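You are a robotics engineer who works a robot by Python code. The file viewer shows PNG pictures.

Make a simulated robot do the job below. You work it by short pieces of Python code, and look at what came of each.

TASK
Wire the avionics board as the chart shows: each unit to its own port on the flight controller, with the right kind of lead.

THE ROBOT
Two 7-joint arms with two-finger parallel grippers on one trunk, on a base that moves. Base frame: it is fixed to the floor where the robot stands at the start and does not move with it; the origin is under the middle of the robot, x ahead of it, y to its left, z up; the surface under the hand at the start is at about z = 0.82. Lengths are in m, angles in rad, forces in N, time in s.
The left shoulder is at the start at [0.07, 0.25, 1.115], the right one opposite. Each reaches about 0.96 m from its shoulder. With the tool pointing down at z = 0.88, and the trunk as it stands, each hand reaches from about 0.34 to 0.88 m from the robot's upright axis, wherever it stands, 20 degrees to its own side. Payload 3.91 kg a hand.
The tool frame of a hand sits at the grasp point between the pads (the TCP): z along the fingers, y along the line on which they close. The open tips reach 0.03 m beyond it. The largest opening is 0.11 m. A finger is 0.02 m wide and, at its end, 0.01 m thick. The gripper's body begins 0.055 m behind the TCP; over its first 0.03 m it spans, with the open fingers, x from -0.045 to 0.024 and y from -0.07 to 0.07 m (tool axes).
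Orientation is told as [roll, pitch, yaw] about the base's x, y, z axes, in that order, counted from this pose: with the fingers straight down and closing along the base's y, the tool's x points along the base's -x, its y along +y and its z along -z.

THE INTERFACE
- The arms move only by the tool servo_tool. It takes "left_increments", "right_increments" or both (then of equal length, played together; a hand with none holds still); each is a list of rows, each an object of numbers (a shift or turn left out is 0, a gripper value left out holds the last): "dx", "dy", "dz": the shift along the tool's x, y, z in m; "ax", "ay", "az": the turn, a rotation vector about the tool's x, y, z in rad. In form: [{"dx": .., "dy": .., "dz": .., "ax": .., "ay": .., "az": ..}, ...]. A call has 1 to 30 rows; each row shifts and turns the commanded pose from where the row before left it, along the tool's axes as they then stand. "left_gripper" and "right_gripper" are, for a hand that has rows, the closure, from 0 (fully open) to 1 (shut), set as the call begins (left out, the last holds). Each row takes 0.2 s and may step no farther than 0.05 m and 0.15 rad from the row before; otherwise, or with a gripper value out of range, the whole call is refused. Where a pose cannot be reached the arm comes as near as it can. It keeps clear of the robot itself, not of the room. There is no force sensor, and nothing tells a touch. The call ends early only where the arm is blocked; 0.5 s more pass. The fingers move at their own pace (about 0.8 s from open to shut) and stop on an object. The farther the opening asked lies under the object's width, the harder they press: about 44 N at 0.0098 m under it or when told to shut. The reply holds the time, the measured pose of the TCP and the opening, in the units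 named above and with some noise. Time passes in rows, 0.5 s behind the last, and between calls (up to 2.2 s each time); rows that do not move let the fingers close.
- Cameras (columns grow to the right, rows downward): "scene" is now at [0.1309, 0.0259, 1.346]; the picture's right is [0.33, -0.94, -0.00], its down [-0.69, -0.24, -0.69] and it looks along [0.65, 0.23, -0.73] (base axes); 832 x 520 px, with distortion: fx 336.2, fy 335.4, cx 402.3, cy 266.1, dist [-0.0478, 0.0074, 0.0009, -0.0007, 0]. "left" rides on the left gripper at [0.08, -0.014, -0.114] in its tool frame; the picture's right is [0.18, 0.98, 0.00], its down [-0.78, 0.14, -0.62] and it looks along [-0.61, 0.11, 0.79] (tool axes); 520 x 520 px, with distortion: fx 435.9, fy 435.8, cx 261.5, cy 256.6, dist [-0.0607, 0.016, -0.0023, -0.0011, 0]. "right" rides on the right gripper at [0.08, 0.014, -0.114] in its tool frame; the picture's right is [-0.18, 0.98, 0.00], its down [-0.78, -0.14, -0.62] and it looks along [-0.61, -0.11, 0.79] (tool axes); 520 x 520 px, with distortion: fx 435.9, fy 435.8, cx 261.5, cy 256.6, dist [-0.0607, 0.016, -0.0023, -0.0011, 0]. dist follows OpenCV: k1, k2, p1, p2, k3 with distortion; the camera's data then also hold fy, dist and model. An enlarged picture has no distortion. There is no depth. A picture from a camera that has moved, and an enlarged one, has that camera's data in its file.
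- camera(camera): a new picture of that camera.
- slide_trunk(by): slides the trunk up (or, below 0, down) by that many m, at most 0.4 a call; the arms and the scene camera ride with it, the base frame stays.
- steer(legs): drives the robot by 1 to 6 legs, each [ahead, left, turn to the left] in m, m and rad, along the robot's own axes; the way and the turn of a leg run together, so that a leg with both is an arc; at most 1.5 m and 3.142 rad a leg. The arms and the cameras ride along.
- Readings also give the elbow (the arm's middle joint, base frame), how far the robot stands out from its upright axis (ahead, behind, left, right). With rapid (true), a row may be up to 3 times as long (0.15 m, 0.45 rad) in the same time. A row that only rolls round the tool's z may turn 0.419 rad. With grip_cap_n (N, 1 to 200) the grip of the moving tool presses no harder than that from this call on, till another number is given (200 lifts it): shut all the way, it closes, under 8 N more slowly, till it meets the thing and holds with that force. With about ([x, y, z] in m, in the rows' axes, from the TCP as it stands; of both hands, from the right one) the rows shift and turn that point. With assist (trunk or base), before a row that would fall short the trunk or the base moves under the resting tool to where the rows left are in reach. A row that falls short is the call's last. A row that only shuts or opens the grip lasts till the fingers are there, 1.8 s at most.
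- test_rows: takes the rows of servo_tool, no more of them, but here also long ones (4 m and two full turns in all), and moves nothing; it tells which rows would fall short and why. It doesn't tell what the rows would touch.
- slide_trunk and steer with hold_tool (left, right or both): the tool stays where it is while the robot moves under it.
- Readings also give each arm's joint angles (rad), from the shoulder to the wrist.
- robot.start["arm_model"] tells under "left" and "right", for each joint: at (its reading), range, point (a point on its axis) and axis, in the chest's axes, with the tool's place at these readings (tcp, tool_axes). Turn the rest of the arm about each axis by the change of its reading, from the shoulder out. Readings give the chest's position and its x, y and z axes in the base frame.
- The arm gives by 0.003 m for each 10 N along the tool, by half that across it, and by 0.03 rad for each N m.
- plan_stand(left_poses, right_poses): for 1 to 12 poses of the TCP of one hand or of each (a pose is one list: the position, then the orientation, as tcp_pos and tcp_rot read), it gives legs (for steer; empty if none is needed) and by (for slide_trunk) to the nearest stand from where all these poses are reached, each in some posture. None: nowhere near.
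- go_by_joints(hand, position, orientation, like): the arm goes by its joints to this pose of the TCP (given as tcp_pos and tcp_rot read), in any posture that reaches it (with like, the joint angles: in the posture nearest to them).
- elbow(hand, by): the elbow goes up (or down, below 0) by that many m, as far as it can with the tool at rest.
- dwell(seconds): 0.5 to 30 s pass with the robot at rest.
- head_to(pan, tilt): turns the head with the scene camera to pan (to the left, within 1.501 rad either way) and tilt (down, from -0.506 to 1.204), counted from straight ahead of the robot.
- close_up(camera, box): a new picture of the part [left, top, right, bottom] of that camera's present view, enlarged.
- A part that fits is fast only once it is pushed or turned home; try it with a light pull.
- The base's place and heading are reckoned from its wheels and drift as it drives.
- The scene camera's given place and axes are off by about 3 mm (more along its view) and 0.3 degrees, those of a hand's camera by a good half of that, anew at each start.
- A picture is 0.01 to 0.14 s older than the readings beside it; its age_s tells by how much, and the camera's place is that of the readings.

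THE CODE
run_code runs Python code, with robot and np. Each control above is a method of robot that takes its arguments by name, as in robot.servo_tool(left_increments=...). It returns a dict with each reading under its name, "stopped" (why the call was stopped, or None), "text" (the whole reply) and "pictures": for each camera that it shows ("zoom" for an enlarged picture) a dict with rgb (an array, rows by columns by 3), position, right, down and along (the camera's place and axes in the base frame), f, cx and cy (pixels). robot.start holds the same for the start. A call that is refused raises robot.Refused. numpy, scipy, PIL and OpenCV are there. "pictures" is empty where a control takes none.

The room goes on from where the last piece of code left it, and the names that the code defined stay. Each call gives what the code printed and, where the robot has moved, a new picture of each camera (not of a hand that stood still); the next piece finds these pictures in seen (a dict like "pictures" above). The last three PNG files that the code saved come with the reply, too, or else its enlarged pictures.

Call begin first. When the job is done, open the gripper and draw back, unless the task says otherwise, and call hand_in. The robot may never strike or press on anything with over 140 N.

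Request:
begin()

```text
The code runs in /workdir/runs/start0.
clock: 0.0
left_tcp_pos: [0.5603, 0.1335, 1.1207]
left_tcp_rot: [0.0, 0.002, 0.002]
left_width: 0.11
left_joint angles: [1.656, 0.539, -1.157, 1.705, 1.716, -2.011, 1.215]
left_elbow: [0.4227, 0.438, 1.1527]
right_tcp_pos: [0.4436, -0.232, 1.1087]
right_tcp_rot: [0.001, 0.001, -0.001]
right_width: 0.1101
right_joint angles: [1.616, 0.885, -1.063, 2.117, -1.244, 2.011, -1.829]
right_elbow: [0.3331, -0.546, 1.1357]
trunk travel left (down, up): [-0.55, 0.39]
robot x, y, heading: [0.0019, -0.0021, -0.001]
stands out: [0.612, 0.29, 0.521, 0.629]
chest position: [0.0035, -0.0018, 1.1143]
chest axes: [[1.0, 0.0, -0.0039], [0.0, 1.0, 0.0005], [0.0039, -0.0005, 1.0]]
head pan, tilt: [0.337, 0.812]
at 0 s; pictures: scene, right, left
```

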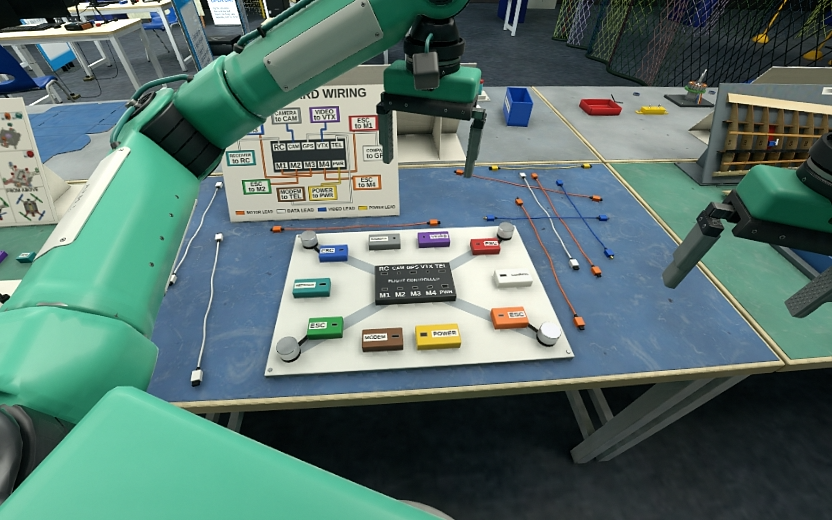

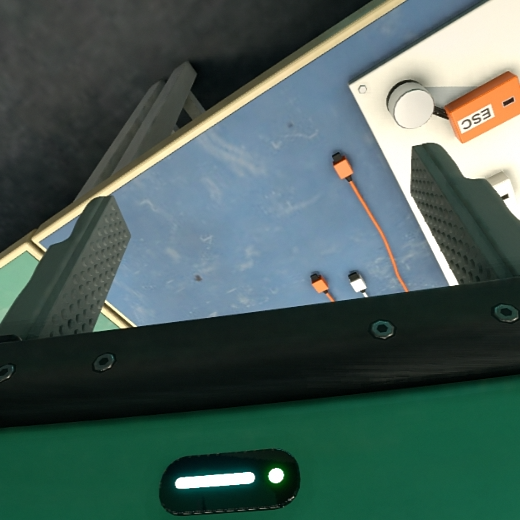

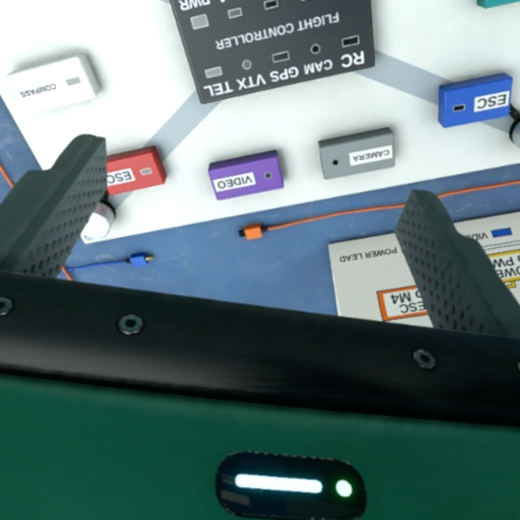

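```python
print(robot.start.keys())
print(robot.start['arm_model'])
from PIL import Image
def save(p,name): Image.fromarray(p['rgb']).save(name)
r=robot.close_up(camera='scene',box=[215,70,415,230]); save(r['pictures']['zoom'],'a.png'); print({k:v for k,v in r['pictures']['zoom'].items() if k!='rgb'}, r['pictures']['zoom']['rgb'].shape)
r=robot.close_up(camera='scene',box=[260,210,580,390]); save(r['pictures']['zoom'],'b.png')
r=robot.close_up(camera='scene',box=[440,150,640,340]); save(r['pictures']['zoom'],'c.png')
print(r['text'])
```

```text
dict_keys(['stopped', 'text', 'clock', 'left_tcp_pos', 'left_tcp_rot', 'left_width', 'left_joint angles', 'left_elbow', 'right_tcp_pos', 'right_tcp_rot', 'right_width', 'right_joint angles', 'right_elbow', 'trunk travel left (down, up)', 'robot x, y, heading', 'stands out', 'chest position', 'chest axes', 'head pan, tilt', 'pictures', 'arm_model'])
{'left': {'at': [1.65667, 0.53896, -1.15663, 1.70554, 1.71496, -2.01132, 1.21405], 'range': [[-1.15192, 2.96706], [-0.40143, 2.56563], [-2.56563, 2.56563], [0.03491, 2.51327], [-2.86234, 2.86234], [-2.00713, 2.00713], [-3.00197, 3.00197]], 'point': [[0.0656, 0.1749, 0.0005], [0.0656, 0.2505, 0.0005], [0.1682, 0.3121, 0.0097], [0.4162, 0.4401, 0.04], [0.4714, 0.3478, 0.0935], [0.5501, 0.1346, 0.2014], [0.5505, 0.1346, 0.1464]], 'axis': [[0.0, -1.0, 0.0005], [-0.0896, 0.0005, 0.996], [-0.8548, -0.5133, -0.0767], [0.2877, -0.3457, -0.8931], [-0.3131, 0.8474, -0.4289], [-0.937, -0.3492, -0.0059], [-0.0065, 0.0005, 1.0]], 'slides': [False, False, False, False, False, False, False], 'tcp': [0.5514, 0.1345, 0.0114], 'tool_axes': [[-1.0, 0.0, -0.0065], [0.0, 1.0, -0.0005], [0.0065, -0.0005, -1.0]]}, 'right': {'at': [1.61583, 0.88436, -1.06378, 2.11691, -1.24512, 2.00992, -1.82893], 'range': [[-1.15192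, 2.96706], [-0.40143, 2.56563], [-2.56563, 2.56563], [0.03491, 2.51327], [-2.86234, 2.86234], [-2.00713, 2.00713], [-3.00197, 3.00197]], 'point': [[0.0656, -0.1739, 0.0007], [0.0656, -0.2495, 0.0007], [0.1416, -0.3423, 0.0045], [0.3319, -0.5478, 0.0236], [0.3765, -0.4516, 0.08], [0.4338, -0.2314, 0.1872], [0.4342, -0.2314, 0.1322]], 'axis': [[0.0, -1.0, 0.0005], [0.0489, -0.0005, -0.9988], [0.6331, -0.7735, 0.0314], [-0.4179, -0.3074, 0.8549], [0.228, 0.8754, 0.4262], [-0.9669, 0.2551, -0.0067], [0.0068, -0.0006, -1.0]], 'slides': [False, False, False, False, False, False, False], 'tcp': [0.4351, -0.2315, -0.0028], 'tool_axes': [[-1.0, -0.0001, -0.0068], [-0.0001, 1.0, -0.0006], [0.0068, -0.0006, -1.0]]}}
{'position': array([0.1309, 0.0259, 1.346 ]), 'right': array([ 0.3306, -0.9438, -0.0017]), 'down': array([-0.6877, -0.2396, -0.6853]), 'along': array([ 0.6463,  0.2277, -0.7283]), 'f': 1045.7, 'cx': 695.7, 'cy': 630.9, 'age_s': 0.119} (518, 832, 3)
2.64 times; it has an f, cx and cy of its own
at 0 s; pictures: a.png, b.png, c.png
```

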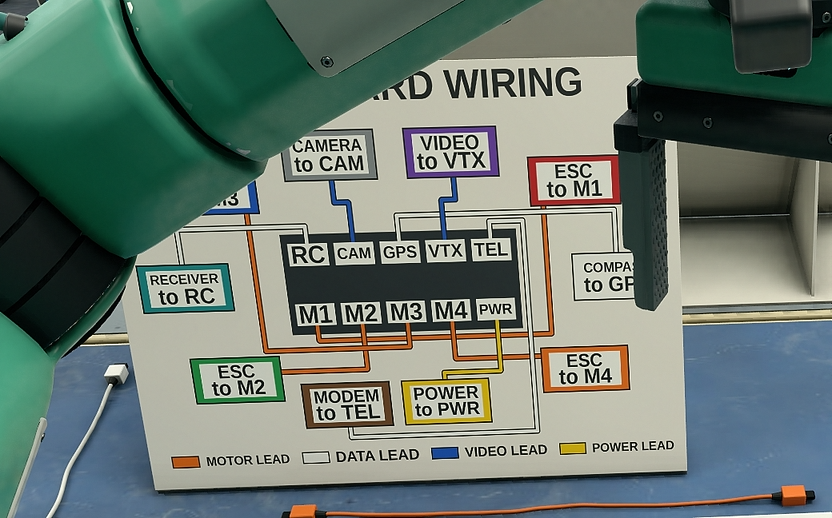

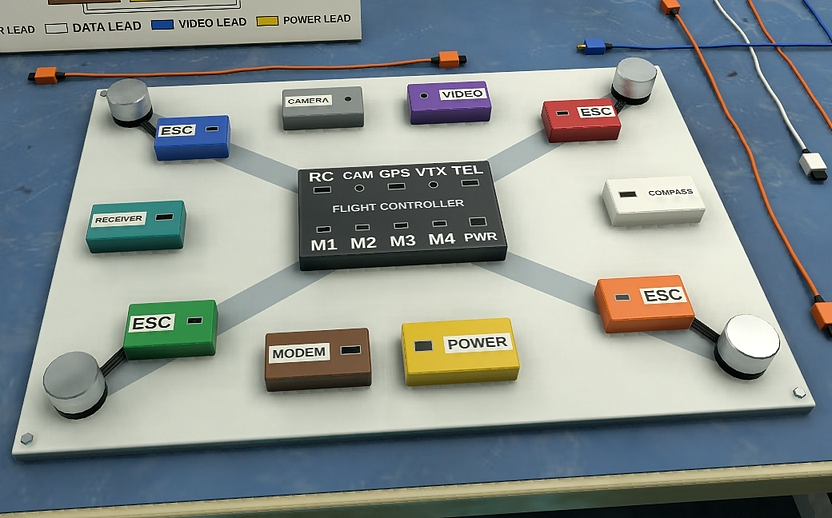

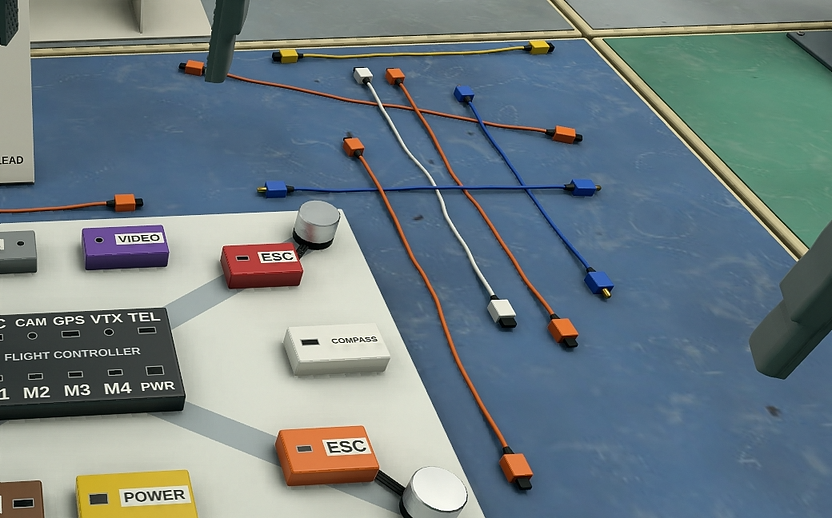

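```python
import time, cv2
from scipy.spatial.transform import Rotation as Rot
np.set_printoptions(precision=4,suppress=True,linewidth=160)
print({k:v for k,v in robot.start['pictures']['scene'].items() if k!='rgb'})
def ray(p,u,v):
    if 'dist' in p and p['dist'] is not None:
        K=np.array([[p['f'],0,p['cx']],[0,p.get('fy',p['f']),p['cy']],[0,0,1]])
        x,y=cv2.undistortPoints(np.array([[[u,v]]],float),K,np.array(p['dist'],float))[0,0]
    else:
        x=(u-p['cx'])/p['f']; y=(v-p['cy'])/p['f']
    d=x*np.array(p['right'])+y*np.array(p['down'])+np.array(p['along'])
    return np.array(p['position'],float),d/np.linalg.norm(d)
def onz(p,u,v,z):
    o,d=ray(p,u,v); return o+d*(z-o[2])/d[2]
def proj(p,X):
    X=np.atleast_2d(X)-np.array(p['position'])
    c=np.stack([X@np.array(p['right']),X@np.array(p['down']),X@np.array(p['along'])],1)
    if 'dist' in p and p['dist'] is not None:
        K=np.array([[p['f'],0,p['cx']],[0,p.get('fy',p['f']),p['cy']],[0,0,1]])
        return cv2.projectPoints(c,np.zeros(3),np.zeros(3),K,np.array(p['dist'],float))[0][:,0]
    return np.stack([p['cx']+p['f']*c[:,0]/c[:,2],p['cy']+p['f']*c[:,1]/c[:,2]],1)
S=robot.start['pictures']['scene']
for n,(u,v,z) in dict(bFL=(265,375,.825),bFR=(574,356,.825),bBL=(297,235,.825),bBR=(520,226,.825),tFR=(783,362,.82),tFL=(180,402,.82),tBR=(590,160,.82),chartL=(231,222,.82),chartR=(399,216,.82),M1=(384,287,.845),PWR=(445,284,.845),RC=(384,273,.845),TEL=(441,270,.845),w1a=(196,377,.825),w1b=(219,237,.825),w2a=(173,279,.825),w2b=(219,185,.825),ya=(495,168,.825),yb=(587,165,.825)).items():
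    print(n,onz(S,u,v,z))
```

```text
{'position': array([0.1309, 0.0259, 1.346 ]), 'right': array([ 0.3306, -0.9438, -0.0017]), 'down': array([-0.6877, -0.2396, -0.6853]), 'along': array([ 0.6463,  0.2277, -0.7283]), 'f': 336.2, 'cx': 402.3, 'cy': 266.1, 'fy': 335.4, 'dist': array([-0.0478,  0.0074,  0.0009, -0.0007,  0.    ]), 'model': 'radial', 'age_s': 0.119}
bFL [0.2863 0.3206 0.825 ]
bFR [ 0.4899 -0.1604  0.825 ]
bBL [0.6068 0.4552 0.825 ]
bBR [ 0.8128 -0.0356  0.825 ]
tFR [ 0.6002 -0.5237  0.82  ]
tFL [0.2019 0.4253 0.82  ]
tBR [ 1.2263 -0.2156  0.82  ]
chartL [0.6003 0.6432 0.82  ]
chartR [0.7579 0.2552 0.82  ]
M1 [0.5114 0.1976 0.845 ]
PWR [0.5576 0.088  0.845 ]
RC [0.5454 0.2109 0.845 ]
TEL [0.591  0.1049 0.845 ]
w1a [0.2436 0.4271 0.825 ]
w1b [0.5405 0.6277 0.825 ]
w2a [0.4002 0.6309 0.825 ]
w2b [0.7207 0.7808 0.825 ]
ya [1.0623 0.0614 0.825 ]
yb [ 1.1797 -0.203   0.825 ]
at 0 s; pictures: none, as the robot has not moved
```

```python
r=robot.head_to(pan=0.0,tilt=1.2); print(r['text']); 
save(robot.camera(camera='scene')['pictures']['scene'],'a.png')
r=robot.head_to(pan=-0.9,tilt=1.1); save(robot.camera(camera='scene')['pictures']['scene'],'b.png')
r=robot.head_to(pan=1.2,tilt=1.0); 
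for i in range(4):
    r=robot.camera(camera='left'); print(r.keys() if i==0 else '', r['pictures']['left']['position'], r['pictures']['left']['along'], r.get('left_tcp_pos'))
```

```text
clock: 1.3
left_tcp_pos: [0.5603, 0.1336, 1.1209]
left_tcp_rot: [0.0, 0.002, 0.002]
left_width: 0.11
left_joint angles: [1.656, 0.539, -1.157, 1.705, 1.716, -2.012, 1.215]
left_elbow: [0.4196, 0.4428, 1.1552]
right_tcp_pos: [0.4436, -0.2319, 1.1088]
right_tcp_rot: [0.001, 0.001, -0.001]
right_width: 0.1101
right_joint angles: [1.616, 0.885, -1.063, 2.117, -1.244, 2.011, -1.829]
right_elbow: [0.3331, -0.546, 1.1357]
trunk travel left (down, up): [-0.55, 0.39]
robot x, y, heading: [0.0019, -0.0021, -0.001]
stands out: [0.612, 0.29, 0.521, 0.629]
chest position: [0.0035, -0.0018, 1.1143]
chest axes: [[1.0, 0.0, -0.0039], [0.0, 1.0, 0.0005], [0.0039, -0.0005, 1.0]]
head pan, tilt: [0.002, 1.201]
dict_keys(['stopped', 'text', 'taken', 'pictures']) [0.48   0.1199 1.2364] [ 0.6036  0.1102 -0.7896] None
 [0.48   0.1199 1.2364] [ 0.6036  0.1102 -0.7896] None
 [0.48   0.1199 1.2364] [ 0.6036  0.1102 -0.7896] None
 [0.48   0.1199 1.2364] [ 0.6036  0.1102 -0.7896] None
at 5 s; pictures: scene, a.png, b.png
```

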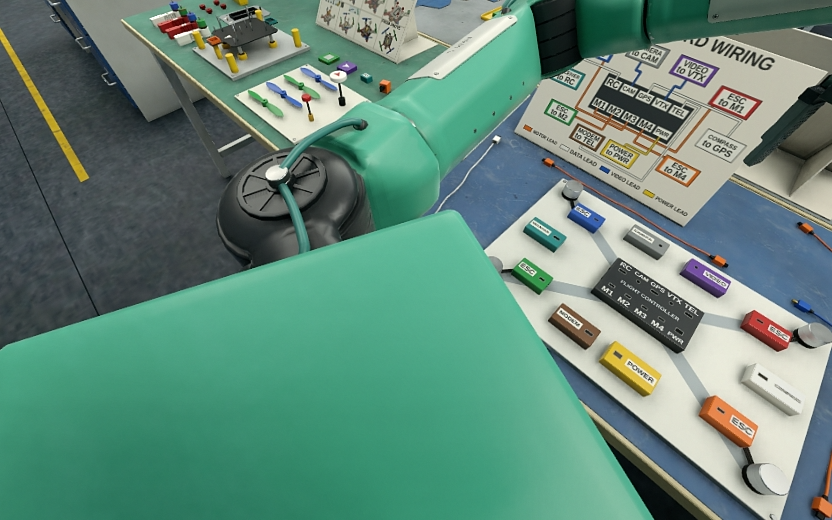

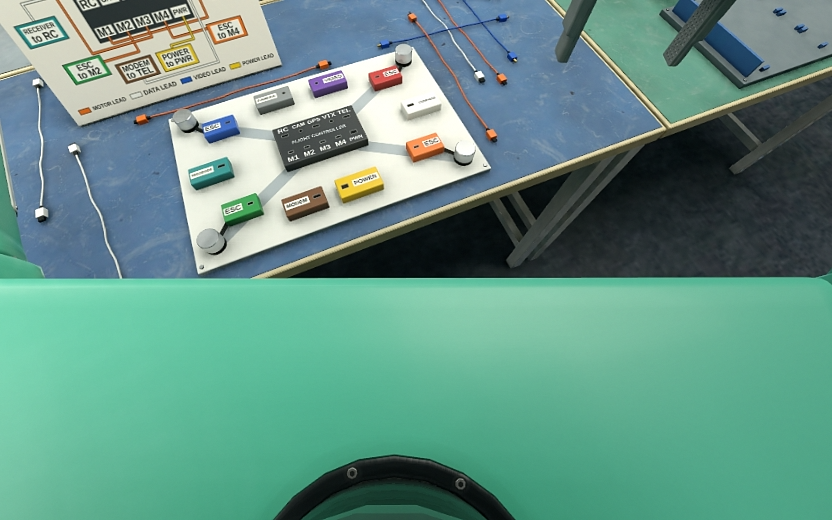

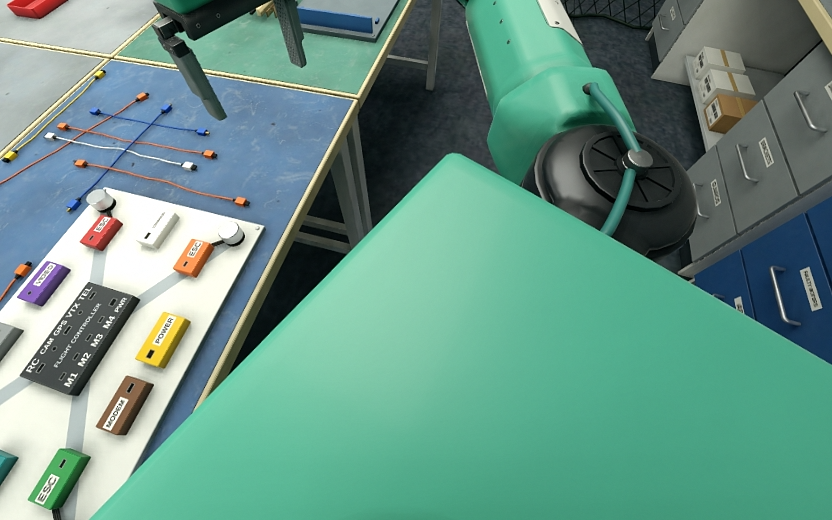

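```python
r=robot.slide_trunk(by=0.12)
r=robot.steer(legs=[[0,0,0.40],[0,-0.08,0]]); print(r['text'])
r=robot.head_to(pan=0.0,tilt=0.9)
print(r.keys())
```

```text
clock: 10.1
left_tcp_pos: [0.497, 0.2666, 1.242]
left_tcp_rot: [0.004, 0.002, 0.397]
left_width: 0.11
left_joint angles: [1.66, 0.538, -1.159, 1.703, 1.719, -2.012, 1.215]
left_elbow: [0.2484, 0.4913, 1.2728]
right_tcp_pos: [0.53, -0.1158, 1.2281]
right_tcp_rot: [0.002, 0.002, 0.397]
right_width: 0.1101
right_joint angles: [1.621, 0.885, -1.068, 2.115, -1.241, 2.009, -1.829]
right_elbow: [0.553, -0.4525, 1.2542]
trunk travel left (down, up): [-0.669, 0.271]
robot x, y, heading: [0.0341, -0.0744, 0.394]
stands out: [0.612, 0.29, 0.521, 0.629]
chest position: [0.0359, -0.0723, 1.2336]
chest axes: [[0.9219, 0.3874, -0.0039], [-0.3874, 0.9219, 0.0002], [0.0037, 0.0013, 1.0]]
head pan, tilt: [1.201, 1.0]
dict_keys(['stopped', 'text', 'clock', 'left_tcp_pos', 'left_tcp_rot', 'left_width', 'left_joint angles', 'left_elbow', 'right_tcp_pos', 'right_tcp_rot', 'right_width', 'right_joint angles', 'right_elbow', 'trunk travel left (down, up)', 'robot x, y, heading', 'stands out', 'chest position', 'chest axes', 'head pan, tilt', 'pictures'])
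at 12 s; pictures: scene, right, left
```

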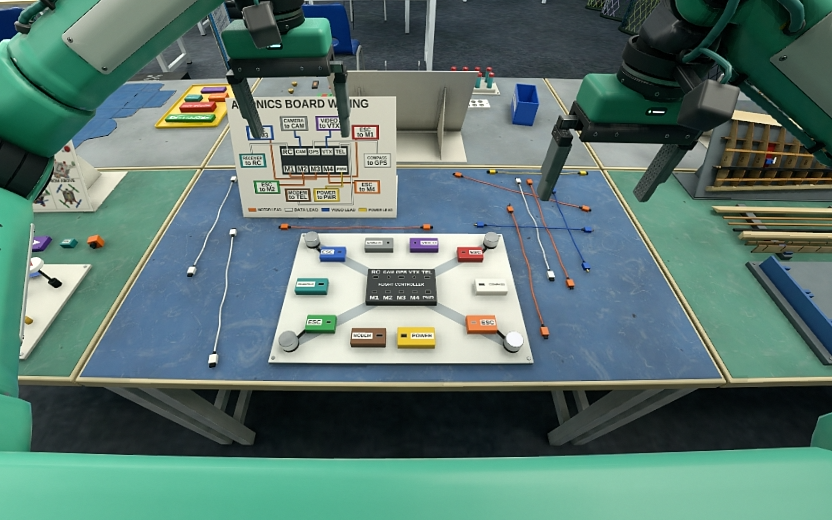

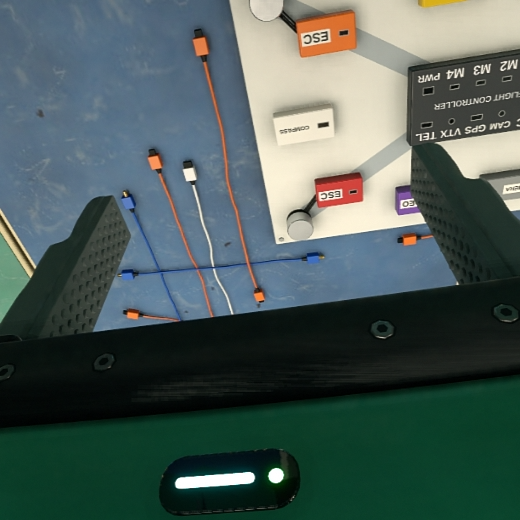

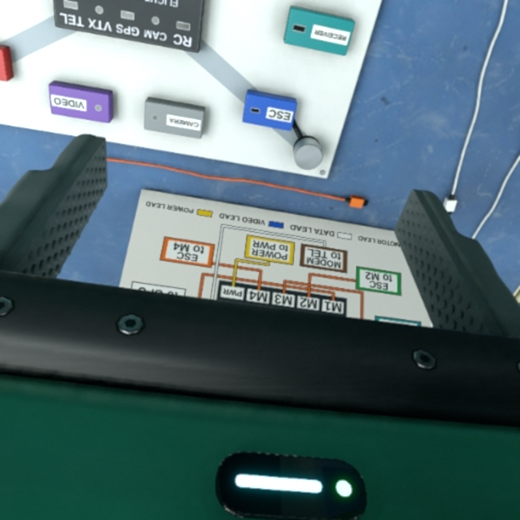

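```python
import pickle
TH=0.40; OW=np.array([0.0341,-0.0744,0.0])
RW=Rot.from_euler('z',TH).as_matrix()   # W->base
R0=np.diag([-1.,1,-1])
def toW(p): return RW.T@(np.array(p,float)-OW)
def toB(p): return RW@np.array(p,float)+OW
st=dict(r)
def upd(r):
    global st
    if 'left_tcp_pos' in r: st=dict(r)
    if r.get('stopped'): print('STOPPED:',r['stopped'])
    return r
def pose(h,s=None):
    s=s or st
    return toW(s[h+'_tcp_pos']), RW.T@Rot.from_euler('xyz',s[h+'_tcp_rot']).as_matrix()@R0
def rpyB(R): return Rot.from_matrix(RW@R@R0).as_euler('xyz')
def picW(p):
    q=dict(p); q['position']=toW(p['position'])
    for k in ('right','down','along'): q[k]=RW.T@np.array(p[k])
    return q
def cam(c): return picW(robot.camera(camera=c)['pictures'][c])
def zoom(c,box): return picW(robot.close_up(camera=c,box=[int(round(b)) for b in box])['pictures']['zoom'])
def Rtool(yaw,tilt,flip=False):
    # tool z leans by tilt from straight down towards heading yaw; flip=False: camera on the trailing (under) side; True: camera on top
    R=Rot.from_euler('z',yaw).as_matrix()@Rot.from_euler('y',-tilt).as_matrix()@R0
    return R@np.diag([-1.,-1,1]) if flip else R
def rows_between(p0,R0_,p1,R1,step=0.04,astep=0.13,n=None,piv=None):
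    piv=np.zeros(3) if piv is None else np.array(piv)
    rv=Rot.from_matrix(R0_.T@R1).as_rotvec()
    a0=p0+R0_@piv; a1=p1+R1@piv
    if n is None: n=max(1,int(np.ceil(max((np.linalg.norm(a1-a0)+np.linalg.norm(rv)*np.linalg.norm(piv))/step,np.linalg.norm(rv)/astep))))
    rows=[];p=p0;R=R0_
    for i in range(1,n+1):
        Rn=R0_@Rot.from_rotvec(rv*i/n).as_matrix(); pn=a0+(a1-a0)*i/n-Rn@piv
        d=R.T@(pn-p); a=rv/n
        rows.append(dict(dx=float(d[0]),dy=float(d[1]),dz=float(d[2]),ax=float(a[0]),ay=float(a[1]),az=float(a[2])))
        p,R=pn,Rn
    return rows
def servo(h,rows,grip=None,**kw):
    r=None
    for i in range(0,len(rows),30):
        a={h+'_increments':rows[i:i+30]}
        if grip is not None: a[h+'_gripper']=float(grip)
        r=upd(robot.servo_tool(**a,**kw))
        if r.get('stopped'): break
    return r
def perr(h,p,R):
    q,Q=pose(h); return (p-q), Rot.from_matrix(R@Q.T).as_rotvec()
def move(h,p=None,R=None,grip=None,step=0.04,astep=0.13,piv=None,verbose=True,**kw):
    p0,Q=pose(h)
    p=p0 if p is None else np.array(p,float); R=Q if R is None else R
    r=servo(h,rows_between(p0,Q,p,R,step,astep,piv=piv),grip,**kw)
    e,a=perr(h,p,R)
    if verbose: print(h,'at',pose(h)[0],'err mm',np.round(e*1e3,1),'mrad',np.round(a*1e3,0),'w',st[h+'_width'],'q',st[h+'_joint angles'])
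    return r
def test(h,p,R):
    p0,Q=pose(h); r=robot.test_rows(**{h+'_increments':rows_between(p0,Q,np.array(p,float),R,0.1,0.3)}); return r['text']
def jgo(h,p,R,like=None):
    kw={} if like is None else dict(like=[float(x) for x in like])
    r=upd(robot.go_by_joints(hand=h,position=[float(x) for x in toB(p)],orientation=[float(x) for x in rpyB(R)],**kw))
    e,a=perr(h,np.array(p),R); print(h,'jgo at',pose(h)[0],'err mm',np.round(e*1e3,1),'mrad',np.round(a*1e3,0),'q',st[h+'_joint angles'])
    return r
print(pose('left'),pose('right'))
S1=cam('scene')
z1=zoom('scene',[228,90,408,225]); save(z1,'a.png')
z2=zoom('scene',[340,250,470,360]); save(z2,'b.png')
z3=zoom('right',[110,130,220,220]); save(z3,'c.png')
```

```text
(array([0.559 , 0.1341, 1.242 ]), array([[-1.   ,  0.003, -0.002],
       [ 0.003,  1.   ,  0.004],
       [ 0.002,  0.004, -1.   ]])) (array([ 0.4407, -0.231 ,  1.2282]), array([[-1.   ,  0.003, -0.002],
       [ 0.003,  1.   ,  0.001],
       [ 0.002,  0.001, -1.   ]]))
at 12 s; pictures: a.png, b.png, c.png
```

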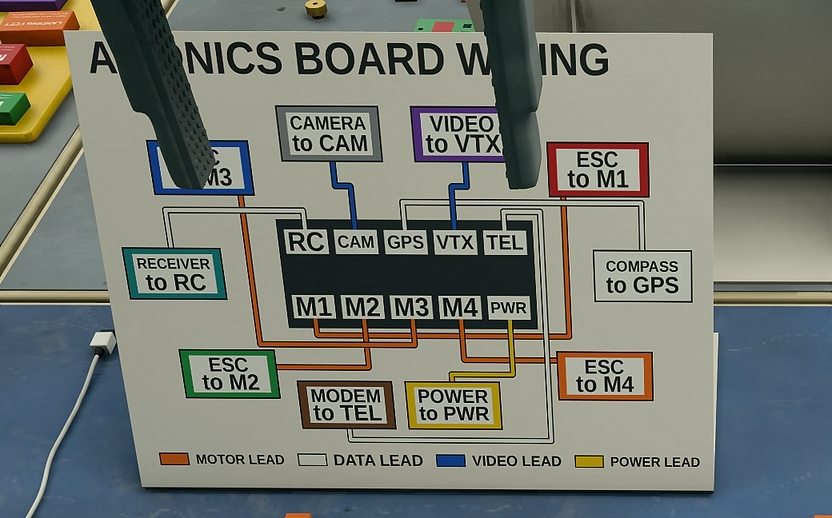

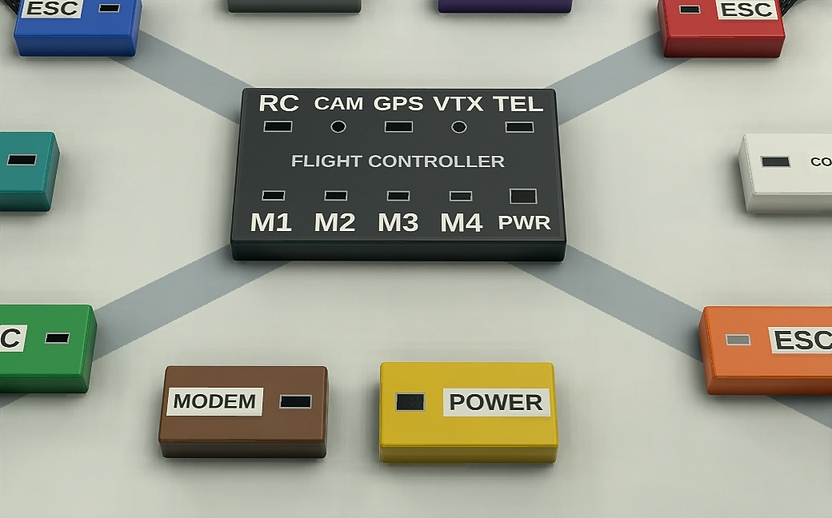

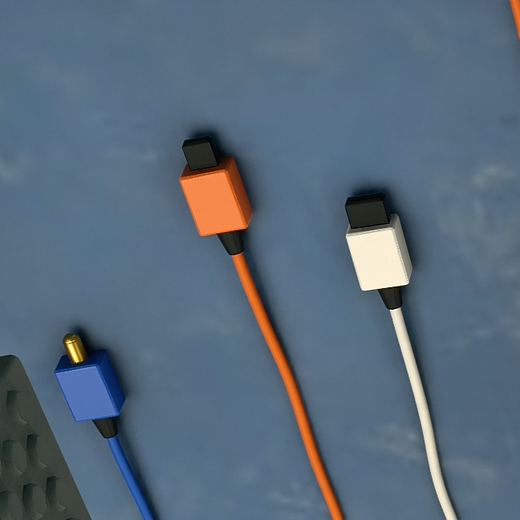

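```python
from scipy.optimize import least_squares
AM=robot.start['arm_model']
def chest(s=None):
    s=s or st
    return toW(s['chest position']), RW.T@np.array(s['chest axes']).T
def fk(h,q,ch=None,pts=False):
    m=AM[h]; R=np.eye(3); t=np.zeros(3); P=[]
    for i in range(7):
        pt=np.array(m['point'][i]); P.append(R@pt+t)
        Ri=Rot.from_rotvec(np.array(m['axis'][i])/np.linalg.norm(m['axis'][i])*(q[i]-m['at'][i])).as_matrix()
        t=R@(pt-Ri@pt)+t; R=R@Ri
    p=R@np.array(m['tcp'])+t; Q=R@np.array(m['tool_axes']).T
    c,C=ch or chest()
    if pts: return C@p+c, C@Q, np.array(P)@C.T+c
    return C@p+c, C@Q
for h in ('left','right'):
    p,Q=fk(h,st[h+'_joint angles']); print(h,p-pose(h)[0],Rot.from_matrix(Q@pose(h)[1].T).as_rotvec())
def ik(h,p,R,q0=None,ch=None,margin=0.08,w=0.002):
    rg=np.array(AM[h]['range']); lo=rg[:,0]+margin; hi=rg[:,1]-margin
    q0=np.clip(np.array(q0 if q0 is not None else st[h+'_joint angles'],float),lo+1e-3,hi-1e-3)
    ch=ch or chest()
    def f(q):
        a,A=fk(h,q,ch); return np.r_[a-p,0.2*Rot.from_matrix(A@R.T).as_rotvec(),w*(q-q0)]
    s=least_squares(f,q0,bounds=(lo,hi),max_nfev=60)
    return s.x,np.linalg.norm(s.fun[:6])
for n,(u,v,z) in dict(bFL=(269,362,.828),bFR=(535,363,.828),bBL=(301,234,.828),bBR=(503,234,.828),tFR=(725,380,.82),tFL=(76,379,.82),tBR=(602,170,.82),chartL=(242,218,.82),chartR=(397,218,.82),w1a=(213,359,.825),w1b=(232,232,.825),w2a=(191,271,.825),w2b=(234,179,.825),ya=(492,172,.825),yb=(584,173,.825)).items():
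    print(n,onz(S1,u,v,z))
for n,(u,v) in dict(RC=(277,126),TEL=(519,127),M1=(273,195),PWR=(523,196)).items(): print(n,onz(z2,u,v,.845))
print(test('right',[0.52,-0.02,0.97],Rtool(0,0)))
```

```text
left [-0.0049  0.0008  0.0018] [-0.0034 -0.0022  0.0028]
right [-0.0038 -0.0002  0.0016] [-0.0011 -0.0028  0.0006]
bFL [0.3841 0.2625 0.828 ]
bFR [ 0.3808 -0.259   0.828 ]
bBL [0.7297 0.2626 0.828 ]
bBR [ 0.7286 -0.2603  0.828 ]
tFR [ 0.3422 -0.6369  0.82  ]
tFL [0.3472 0.6459 0.82  ]
tBR [ 1.0205 -0.6394  0.82  ]
chartL [0.7994 0.4417 0.82  ]
chartR [0.7963 0.0148 0.82  ]
w1a [0.3905 0.3784 0.825 ]
w1b [0.7413 0.4492 0.825 ]
w2a [0.6119 0.5094 0.825 ]
w2b [0.967  0.5155 0.825 ]
ya [ 0.9968 -0.2781  0.825 ]
yb [ 0.9965 -0.5696  0.825 ]
RC [0.5789 0.0616 0.845 ]
TEL [ 0.5781 -0.0552  0.845 ]
M1 [0.5389 0.0616 0.845 ]
PWR [ 0.5381 -0.0552  0.845 ]
every row is in reach
at 12 s; pictures: scene
```

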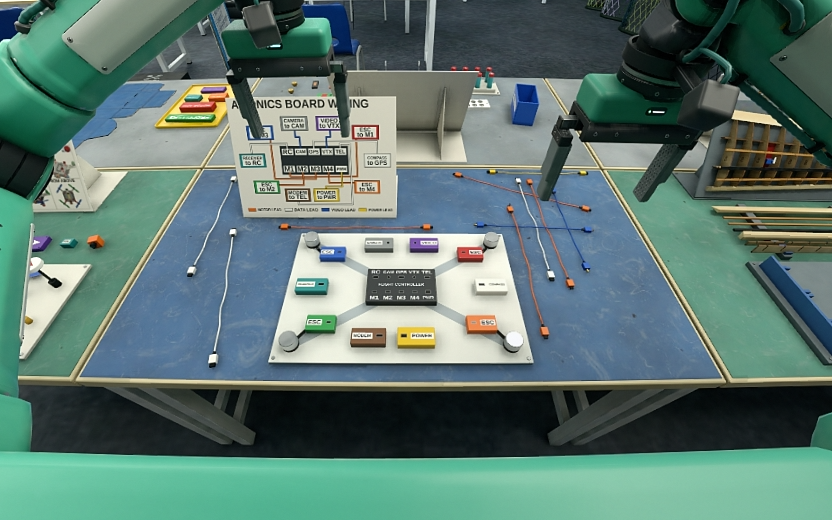

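```python
move('left',[0.50,0.42,1.15],Rtool(0,0.2))
move('right',[0.54,-0.01,0.93],Rtool(0,0))
R1=cam('right')
print(proj(R1,[0.558,0.003,0.845]))
u,v=proj(R1,[0.558,0.003,0.845])[0]
save(zoom('right',[u-150,max(0,v-150),u+150,max(0,v-150)+300]),'a.png')
```

```text
left at [0.497  0.4219 1.1498] err mm [ 3.  -1.9  0.2] mrad [-0.  2.  0.] w 0.11 q [1.674, 1.367, -1.401, 2.056, 1.587, -1.644, 0.689]
right at [ 0.5413 -0.0122  0.932 ] err mm [-1.3  2.2 -2. ] mrad [-1. -2.  3.] w 0.1101 q [1.377, 0.36, -1.611, 1.71, -1.768, 1.489, -1.777]
[[298.6049 157.3036]]
at 18 s; pictures: scene, right, left, a.png
```

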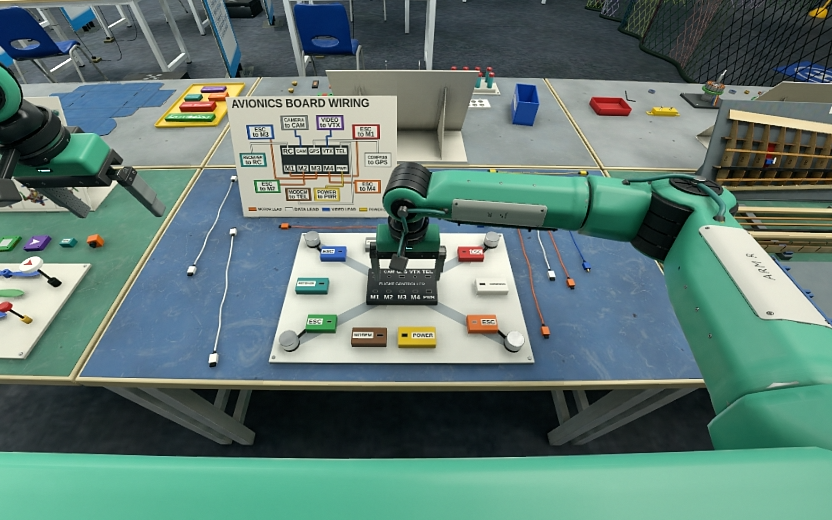

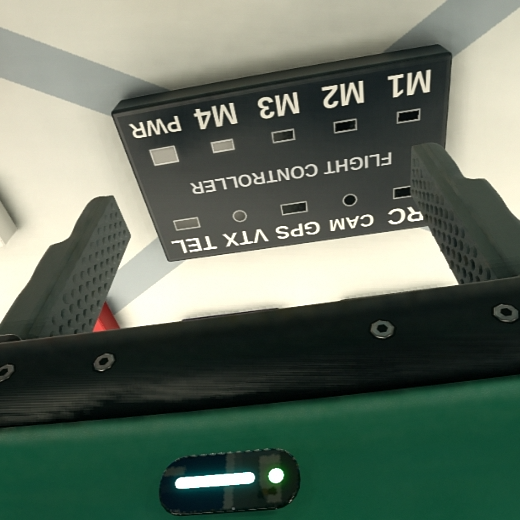

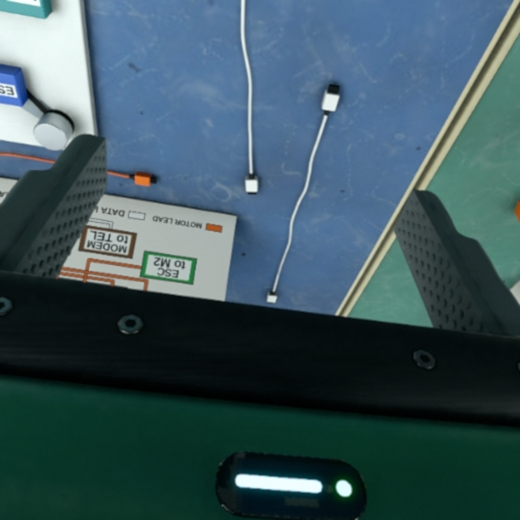

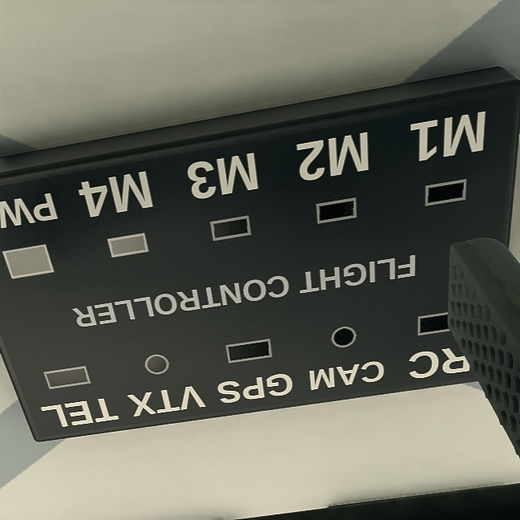

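```python
for i in range(5):
    upd(robot.dwell(seconds=0.5)); print(pose('right')[0],st['right_tcp_rot'],st['right_width'],st['robot x, y, heading'],st['chest position'])
for i in range(3):
    move('right',[0.54,-0.01,0.93],Rtool(0,0))
c=cam('right'); p,R=pose('right')
print(R.T@(c['position']-p),R.T@c['right'],R.T@c['down'],R.T@c['along'])
c=cam('left'); p,R=pose('left')
print(R.T@(c['position']-p),R.T@c['right'],R.T@c['down'],R.T@c['along'])
```

```text
[ 0.5414 -0.0123  0.9319] [0.001, 0.002, 0.397] 0.1101 [0.034, -0.0742, 0.394] [0.0341, -0.07, 1.2322]
[ 0.5413 -0.0122  0.9319] [0.001, 0.002, 0.397] 0.1101 [0.034, -0.0742, 0.394] [0.0341, -0.07, 1.2322]
[ 0.5413 -0.0122  0.9319] [0.001, 0.002, 0.397] 0.1101 [0.034, -0.0742, 0.394] [0.034, -0.07, 1.2322]
[ 0.5413 -0.0122  0.9319] [0.001, 0.002, 0.397] 0.1101 [0.034, -0.0742, 0.394] [0.034, -0.07, 1.2322]
[ 0.5413 -0.0122  0.9319] [0.001, 0.002, 0.397] 0.1101 [0.034, -0.0742, 0.394] [0.034, -0.07, 1.2322]
right at [ 0.5392 -0.0094  0.9307] err mm [ 0.8 -0.6 -0.7] mrad [ 3.  3. -5.] w 0.1101 q [1.375, 0.353, -1.614, 1.71, -1.775, 1.487, -1.777]
right at [ 0.54   -0.009   0.9297] err mm [-0.  -1.   0.3] mrad [ 3.  3. -3.] w 0.1101 q [1.374, 0.353, -1.616, 1.71, -1.775, 1.485, -1.777]
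right at [ 0.5394 -0.0109  0.9292] err mm [0.6 0.9 0.8] mrad [-1. -5.  2.] w 0.1101 q [1.372, 0.356, -1.613, 1.709, -1.768, 1.485, -1.777]
[ 0.0781  0.0148 -0.1128] [-0.1771  0.9842 -0.0023] [-0.7757 -0.141  -0.6151] [-0.6057 -0.1071  0.7884]
[ 0.0798 -0.0147 -0.1149] [0.1773 0.9842 0.0007] [-0.777   0.1404 -0.6137] [-0.604   0.1081  0.7895]
at 22 s; pictures: scene
```

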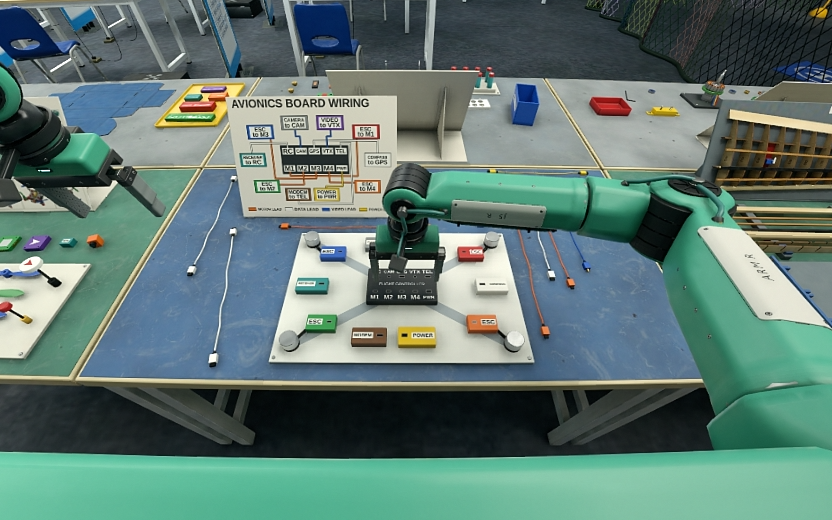

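```python
CT={}
for h in ('left','right'):
    c=cam(h); p,R=pose(h)
    CT[h]=(R.T@(c['position']-p), R.T@np.stack([c['right'],c['down'],c['along']],1))
def look_pose(h,X,R,dist,uv=(262,140)):
    t,C=CT[h]; d=np.array([(uv[0]-261.5)/436,(uv[1]-256.6)/436,1]); d/=np.linalg.norm(d)
    return np.array(X)-R@(t+C@d*dist)
def zoom_at(c,X,half,p=None):
    p=p or cam(c); u,v=proj(p,X)[0]; H,Wd=p['rgb'].shape[:2]
    hw=half*Wd/H
    u=np.clip(u,hw,Wd-hw); v=np.clip(v,half,H-half)
    z=zoom(c,[u-hw,v-half,u+hw,v+half]); return z
FC=np.array([0.558,0.003,0.845])
views={'right':[], 'left':[]}
def grab(h,X=FC,half=140):
    upd(robot.dwell(seconds=0.5))
    c=cam(h); z=zoom_at(h,X,half,c)
    views[h].append(dict(full=c,zoom=z,pose=pose(h))); return z
plan=[(0,0,0,.27),(0,0.4,0,.27),(0.7,0.5,0,.27),(0.7,0,0,.27),(1.5,0.4,0,.27),(1.5,-0.2,0,.27),(-0.7,0,0,.27),(0,-0.3,0,.27)]
for yaw,t,fl,d in plan:
    R=Rtool(yaw,t,fl); p=look_pose('right',FC,R,d); q,e=ik('right',p,R)
    print(yaw,t,p,np.round(q,2),round(e,4))
```

```text
0 0 [0.5322 0.006  0.9807] [ 1.44  0.32 -1.57  1.72 -1.7   1.55 -1.75] 0.0
0 0.4 [0.4814 0.006  0.96  ] [ 1.39  0.34 -1.67  2.05 -2.19  1.57 -1.41] 0.0
0.7 0.5 [ 0.489  -0.0512  0.9518] [ 1.38  0.66 -1.7   2.17 -2.24  1.13 -2.19] 0.0
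0.7 0 [ 0.5363 -0.0113  0.9807] [ 1.46  0.36 -1.59  1.74 -1.69  1.53 -2.47] 0.0
1.5 0.4 [ 0.5496 -0.0732  0.96  ] [ 2.04  0.38 -2.49  1.99 -1.74  0.34 -2.92] 0.0438
1.5 -0.2 [0.5551 0.0049 0.9832] [ 1.77  0.16 -1.99  1.72 -1.57  1.36 -2.92] 0.0554
-0.7 0 [0.5402 0.0219 0.9807] [ 1.41  0.28 -1.53  1.67 -1.72  1.58 -1.06] 0.0
0 -0.3 [0.5735 0.006  0.9823] [ 1.4   0.24 -1.5   1.38 -1.47  1.7  -1.99] 0.0
at 22 s; pictures: none, as the robot has not moved
```

```python
def sheet(ims,name,cols=3,size=None):
    ims=[i['rgb'] if isinstance(i,dict) else i for i in ims]
    if size: ims=[cv2.resize(i,(int(i.shape[1]*size/i.shape[0]),size),interpolation=cv2.INTER_AREA) for i in ims]
    H=max(i.shape[0] for i in ims); Wd=max(i.shape[1] for i in ims); rows=(len(ims)+cols-1)//cols
    out=np.zeros((H*rows,Wd*min(cols,len(ims)),3),np.uint8)
    for k,i in enumerate(ims): out[(k//cols)*H:(k//cols)*H+i.shape[0],(k%cols)*Wd:(k%cols)*Wd+i.shape[1]]=i
    Image.fromarray(out).save(name)
plan=[(0,0,0,.27),(0,0.5,0,.25),(0.7,0.6,0,.25),(0.9,0,0,.30),(0,-0.4,0,.27),(-0.8,0,0,.24),(-1.6,-0.3,0,.28),(-2.4,-0.3,0,.28),(-3.14,-0.1,0,.26),(-3.14,-0.7,0,.26),(-1.6,-0.5,0,.36),(-0.3,0,0,.38)]
for yaw,t,fl,d in plan:
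    R=Rtool(yaw,t,fl); p=look_pose('right',FC,R,d); q,e=ik('right',p,R)
    if e>0.002: print('skip',yaw,t,e); continue
    move('right',p,R); grab('right')
sheet([v['zoom'] for v in views['right']],'a.png',4,300)
```

```text
right at [0.5332 0.007  0.9815] err mm [-1.  -1.  -0.8] mrad [-1.  3.  1.] w 0.1101 q [1.44, 0.325, -1.566, 1.733, -1.705, 1.552, -1.733]
right at [0.4859 0.0066 0.9392] err mm [-0.1 -1.9  0.1] mrad [1. 3. 2.] w 0.1101 q [1.415, 0.319, -1.777, 2.068, -2.32, 1.543, -1.312]
right at [ 0.4949 -0.0497  0.933 ] err mm [-0.1  1.7 -1.4] mrad [-3.  4. -8.] w 0.1101 q [1.499, 0.646, -1.925, 2.185, -2.428, 0.953, -2.002]
right at [ 0.531  -0.0243  1.0075] err mm [-0.2  1.2  0.9] mrad [-4. -6. -3.] w 0.1101 q [1.758, 0.36, -1.892, 1.791, -1.449, 1.283, -2.662]
right at [0.5865 0.0072 0.981 ] err mm [ 0.6 -1.2 -0.9] mrad [ 5. -6.  1.] w 0.1101 q [1.644, 0.159, -1.904, 1.253, -1.049, 1.503, -2.147]
right at [0.5478 0.0144 0.953 ] err mm [ 1.  -0.5  0.1] mrad [-6.  8.  7.] w 0.1101 q [1.817, 0.18, -2.119, 1.665, -1.356, 1.049, -0.974]
right at [ 0.5615 -0.0128  0.9913] err mm [-0.3  1.2  0.9] mrad [ 3. -0.  5.] w 0.1101 q [1.852, 0.379, -2.105, 1.751, -1.257, 0.831, -0.347]
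right at [ 0.5521 -0.0087  0.993 ] err mm [-2.3 -0.8 -0.8] mrad [ 1. -6.  1.] w 0.1101 q [1.986, 0.281, -2.236, 1.88, -1.555, 0.737, 0.806]
right at [0.5669 0.0003 0.9751] err mm [ 0.4  0.4 -2. ] mrad [-6.  1. -3.] w 0.1101 q [1.939, 0.155, -2.234, 1.695, -1.335, 0.934, 1.367]
right at [0.4917 0.0005 0.9547] err mm [1.6 0.1 1.2] mrad [4. 3. 7.] w 0.1101 q [1.878, 0.07, -2.276, 2.121, -2.33, 1.243, 2.334]
right at [ 0.5647 -0.0489  1.0652] err mm [ 0.7 -0.1  0.6] mrad [ 4. -5. -1.] w 0.1101 q [1.864, 0.595, -1.969, 1.822, -1.138, 0.845, -0.515]
right at [0.4953 0.0353 1.0837] err mm [ 0.7 -2.4 -1.7] mrad [-3.  2. -5.] w 0.1101 q [1.941, 0.227, -1.894, 1.806, -1.267, 1.267, -1.372]
at 50 s; pictures: scene, right, a.png
```

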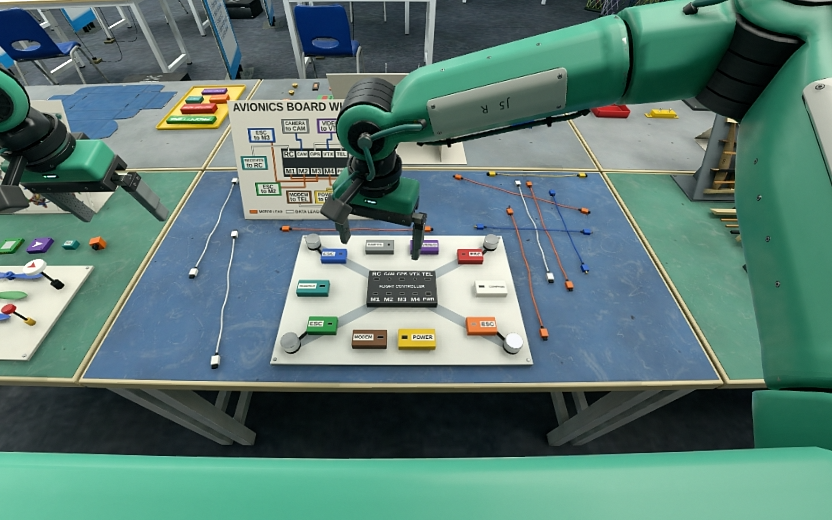

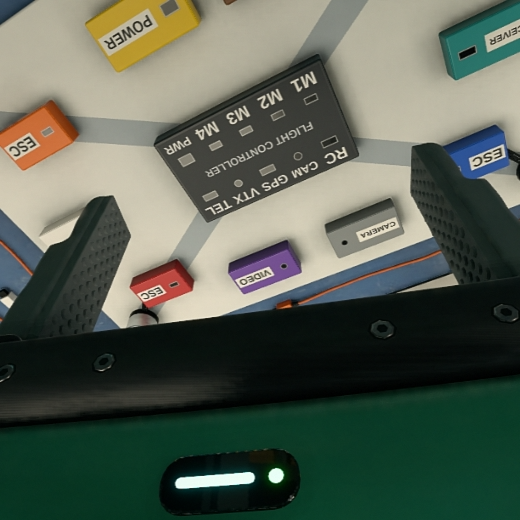

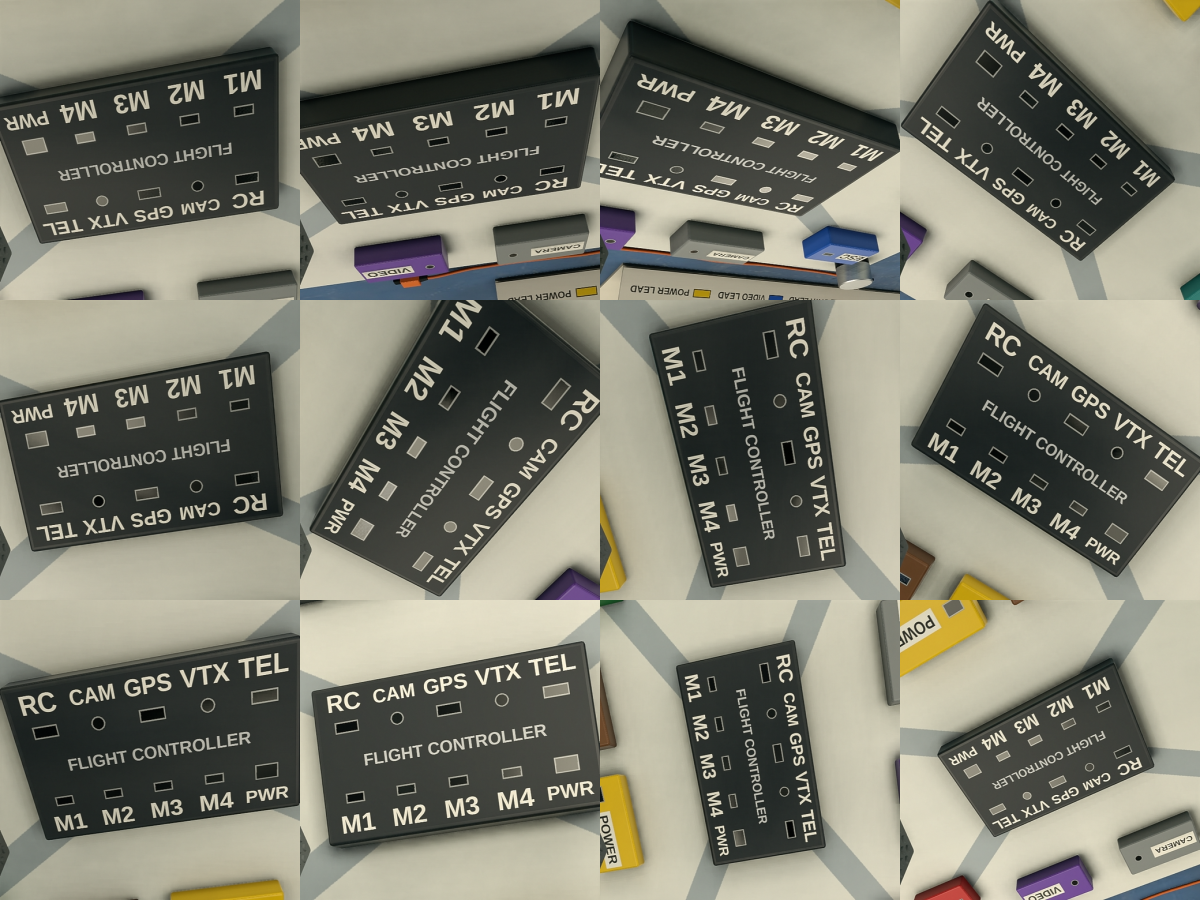

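```python
move('right',[0.48,-0.42,1.12],Rtool(0,0.2))
for yaw,t,fl,d in plan:
    R=Rtool(-yaw,t,fl); p=look_pose('left',FC,R,d); q,e=ik('left',p,R)
    if e>0.002: print('skip',yaw,t,e); continue
    move('left',p,R); grab('left')
move('left',[0.48,0.42,1.12],Rtool(0,0.2))
upd(robot.dwell(seconds=0.5))
S2=cam('scene'); Z2=zoom_at('scene',FC,44,S2)
sheet([v['zoom'] for v in views['left']],'a.png',4,300)
```

```text
right at [ 0.4781 -0.4228  1.1171] err mm [1.9 2.8 2.9] mrad [ 1. -2.  5.] w 0.1101 q [2.157, 1.41, -2.018, 2.114, -1.557, 1.485, -2.45]
left at [ 0.537  -0.0024  0.9799] err mm [-2.5  1.5 -1.1] mrad [ 4.  4. -2.] w 0.11 q [1.428, 0.332, -1.559, 1.723, 1.428, -1.552, 1.398]
left at [0.4889 0.0006 0.9375] err mm [-0.2 -0.2  1.2] mrad [-7.  1.  0.] w 0.11 q [1.398, 0.332, -1.772, 2.061, 0.813, -1.541, 1.81]
left at [0.4955 0.0517 0.931 ] err mm [ 1.1 -0.3  0.3] mrad [3. 6. 4.] w 0.11 q [1.471, 0.642, -1.918, 2.175, 0.686, -0.958, 1.147]
left at [0.5317 0.0278 1.007 ] err mm [-0.2 -1.2 -0.6] mrad [-3. -6.  1.] w 0.11 q [1.761, 0.361, -1.892, 1.792, 1.695, -1.292, 0.485]
left at [ 0.5882 -0.0008  0.9764] err mm [ 0.2 -0.1  1. ] mrad [ 2. -1.  0.] w 0.11 q [1.623, 0.169, -1.892, 1.251, 2.068, -1.499, 0.991]
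left at [ 0.5525 -0.008   0.9517] err mm [-1.5  1.1 -0.5] mrad [-1.  1. -7.] w 0.11 q [1.803, 0.183, -2.112, 1.648, 1.784, -1.066, 2.155]
left at [0.5603 0.0194 0.9888] err mm [ 1.9 -0.1  0.9] mrad [1. 0. 1.] w 0.11 q [1.847, 0.398, -2.093, 1.763, 1.871, -0.84, 2.794]
skip -2.4 -0.3 0.06728695844901604
skip -3.14 -0.1 0.1613813861205982
left at [0.519  0.0108 0.9678] err mm [-26.2  -4.4 -14.8] mrad [-125. -120.  591.] w 0.11 q [0.302, -0.147, -0.476, 2.093, -0.005, -1.871, 3.016]
left at [0.5688 0.0559 1.0624] err mm [-2.1  0.4  0.6] mrad [ 0. -8.  2.] w 0.11 q [0.78, 0.171, -0.428, 1.819, 1.051, -2.021, 2.567]
left at [ 0.4973 -0.0249  1.082 ] err mm [ 1.5 -2.5 -1.9] mrad [-2.  0.  4.] w 0.11 q [1.468, 0.265, -1.358, 1.81, 1.513, -1.773, 1.826]
left at [0.4775 0.42   1.1162] err mm [2.5 0.  3.8] mrad [ 1. -3. -4.] w 0.11 q [1.494, 1.415, -1.281, 2.119, 1.545, -1.604, 0.702]
at 84 s; pictures: scene, right, left, a.png
```

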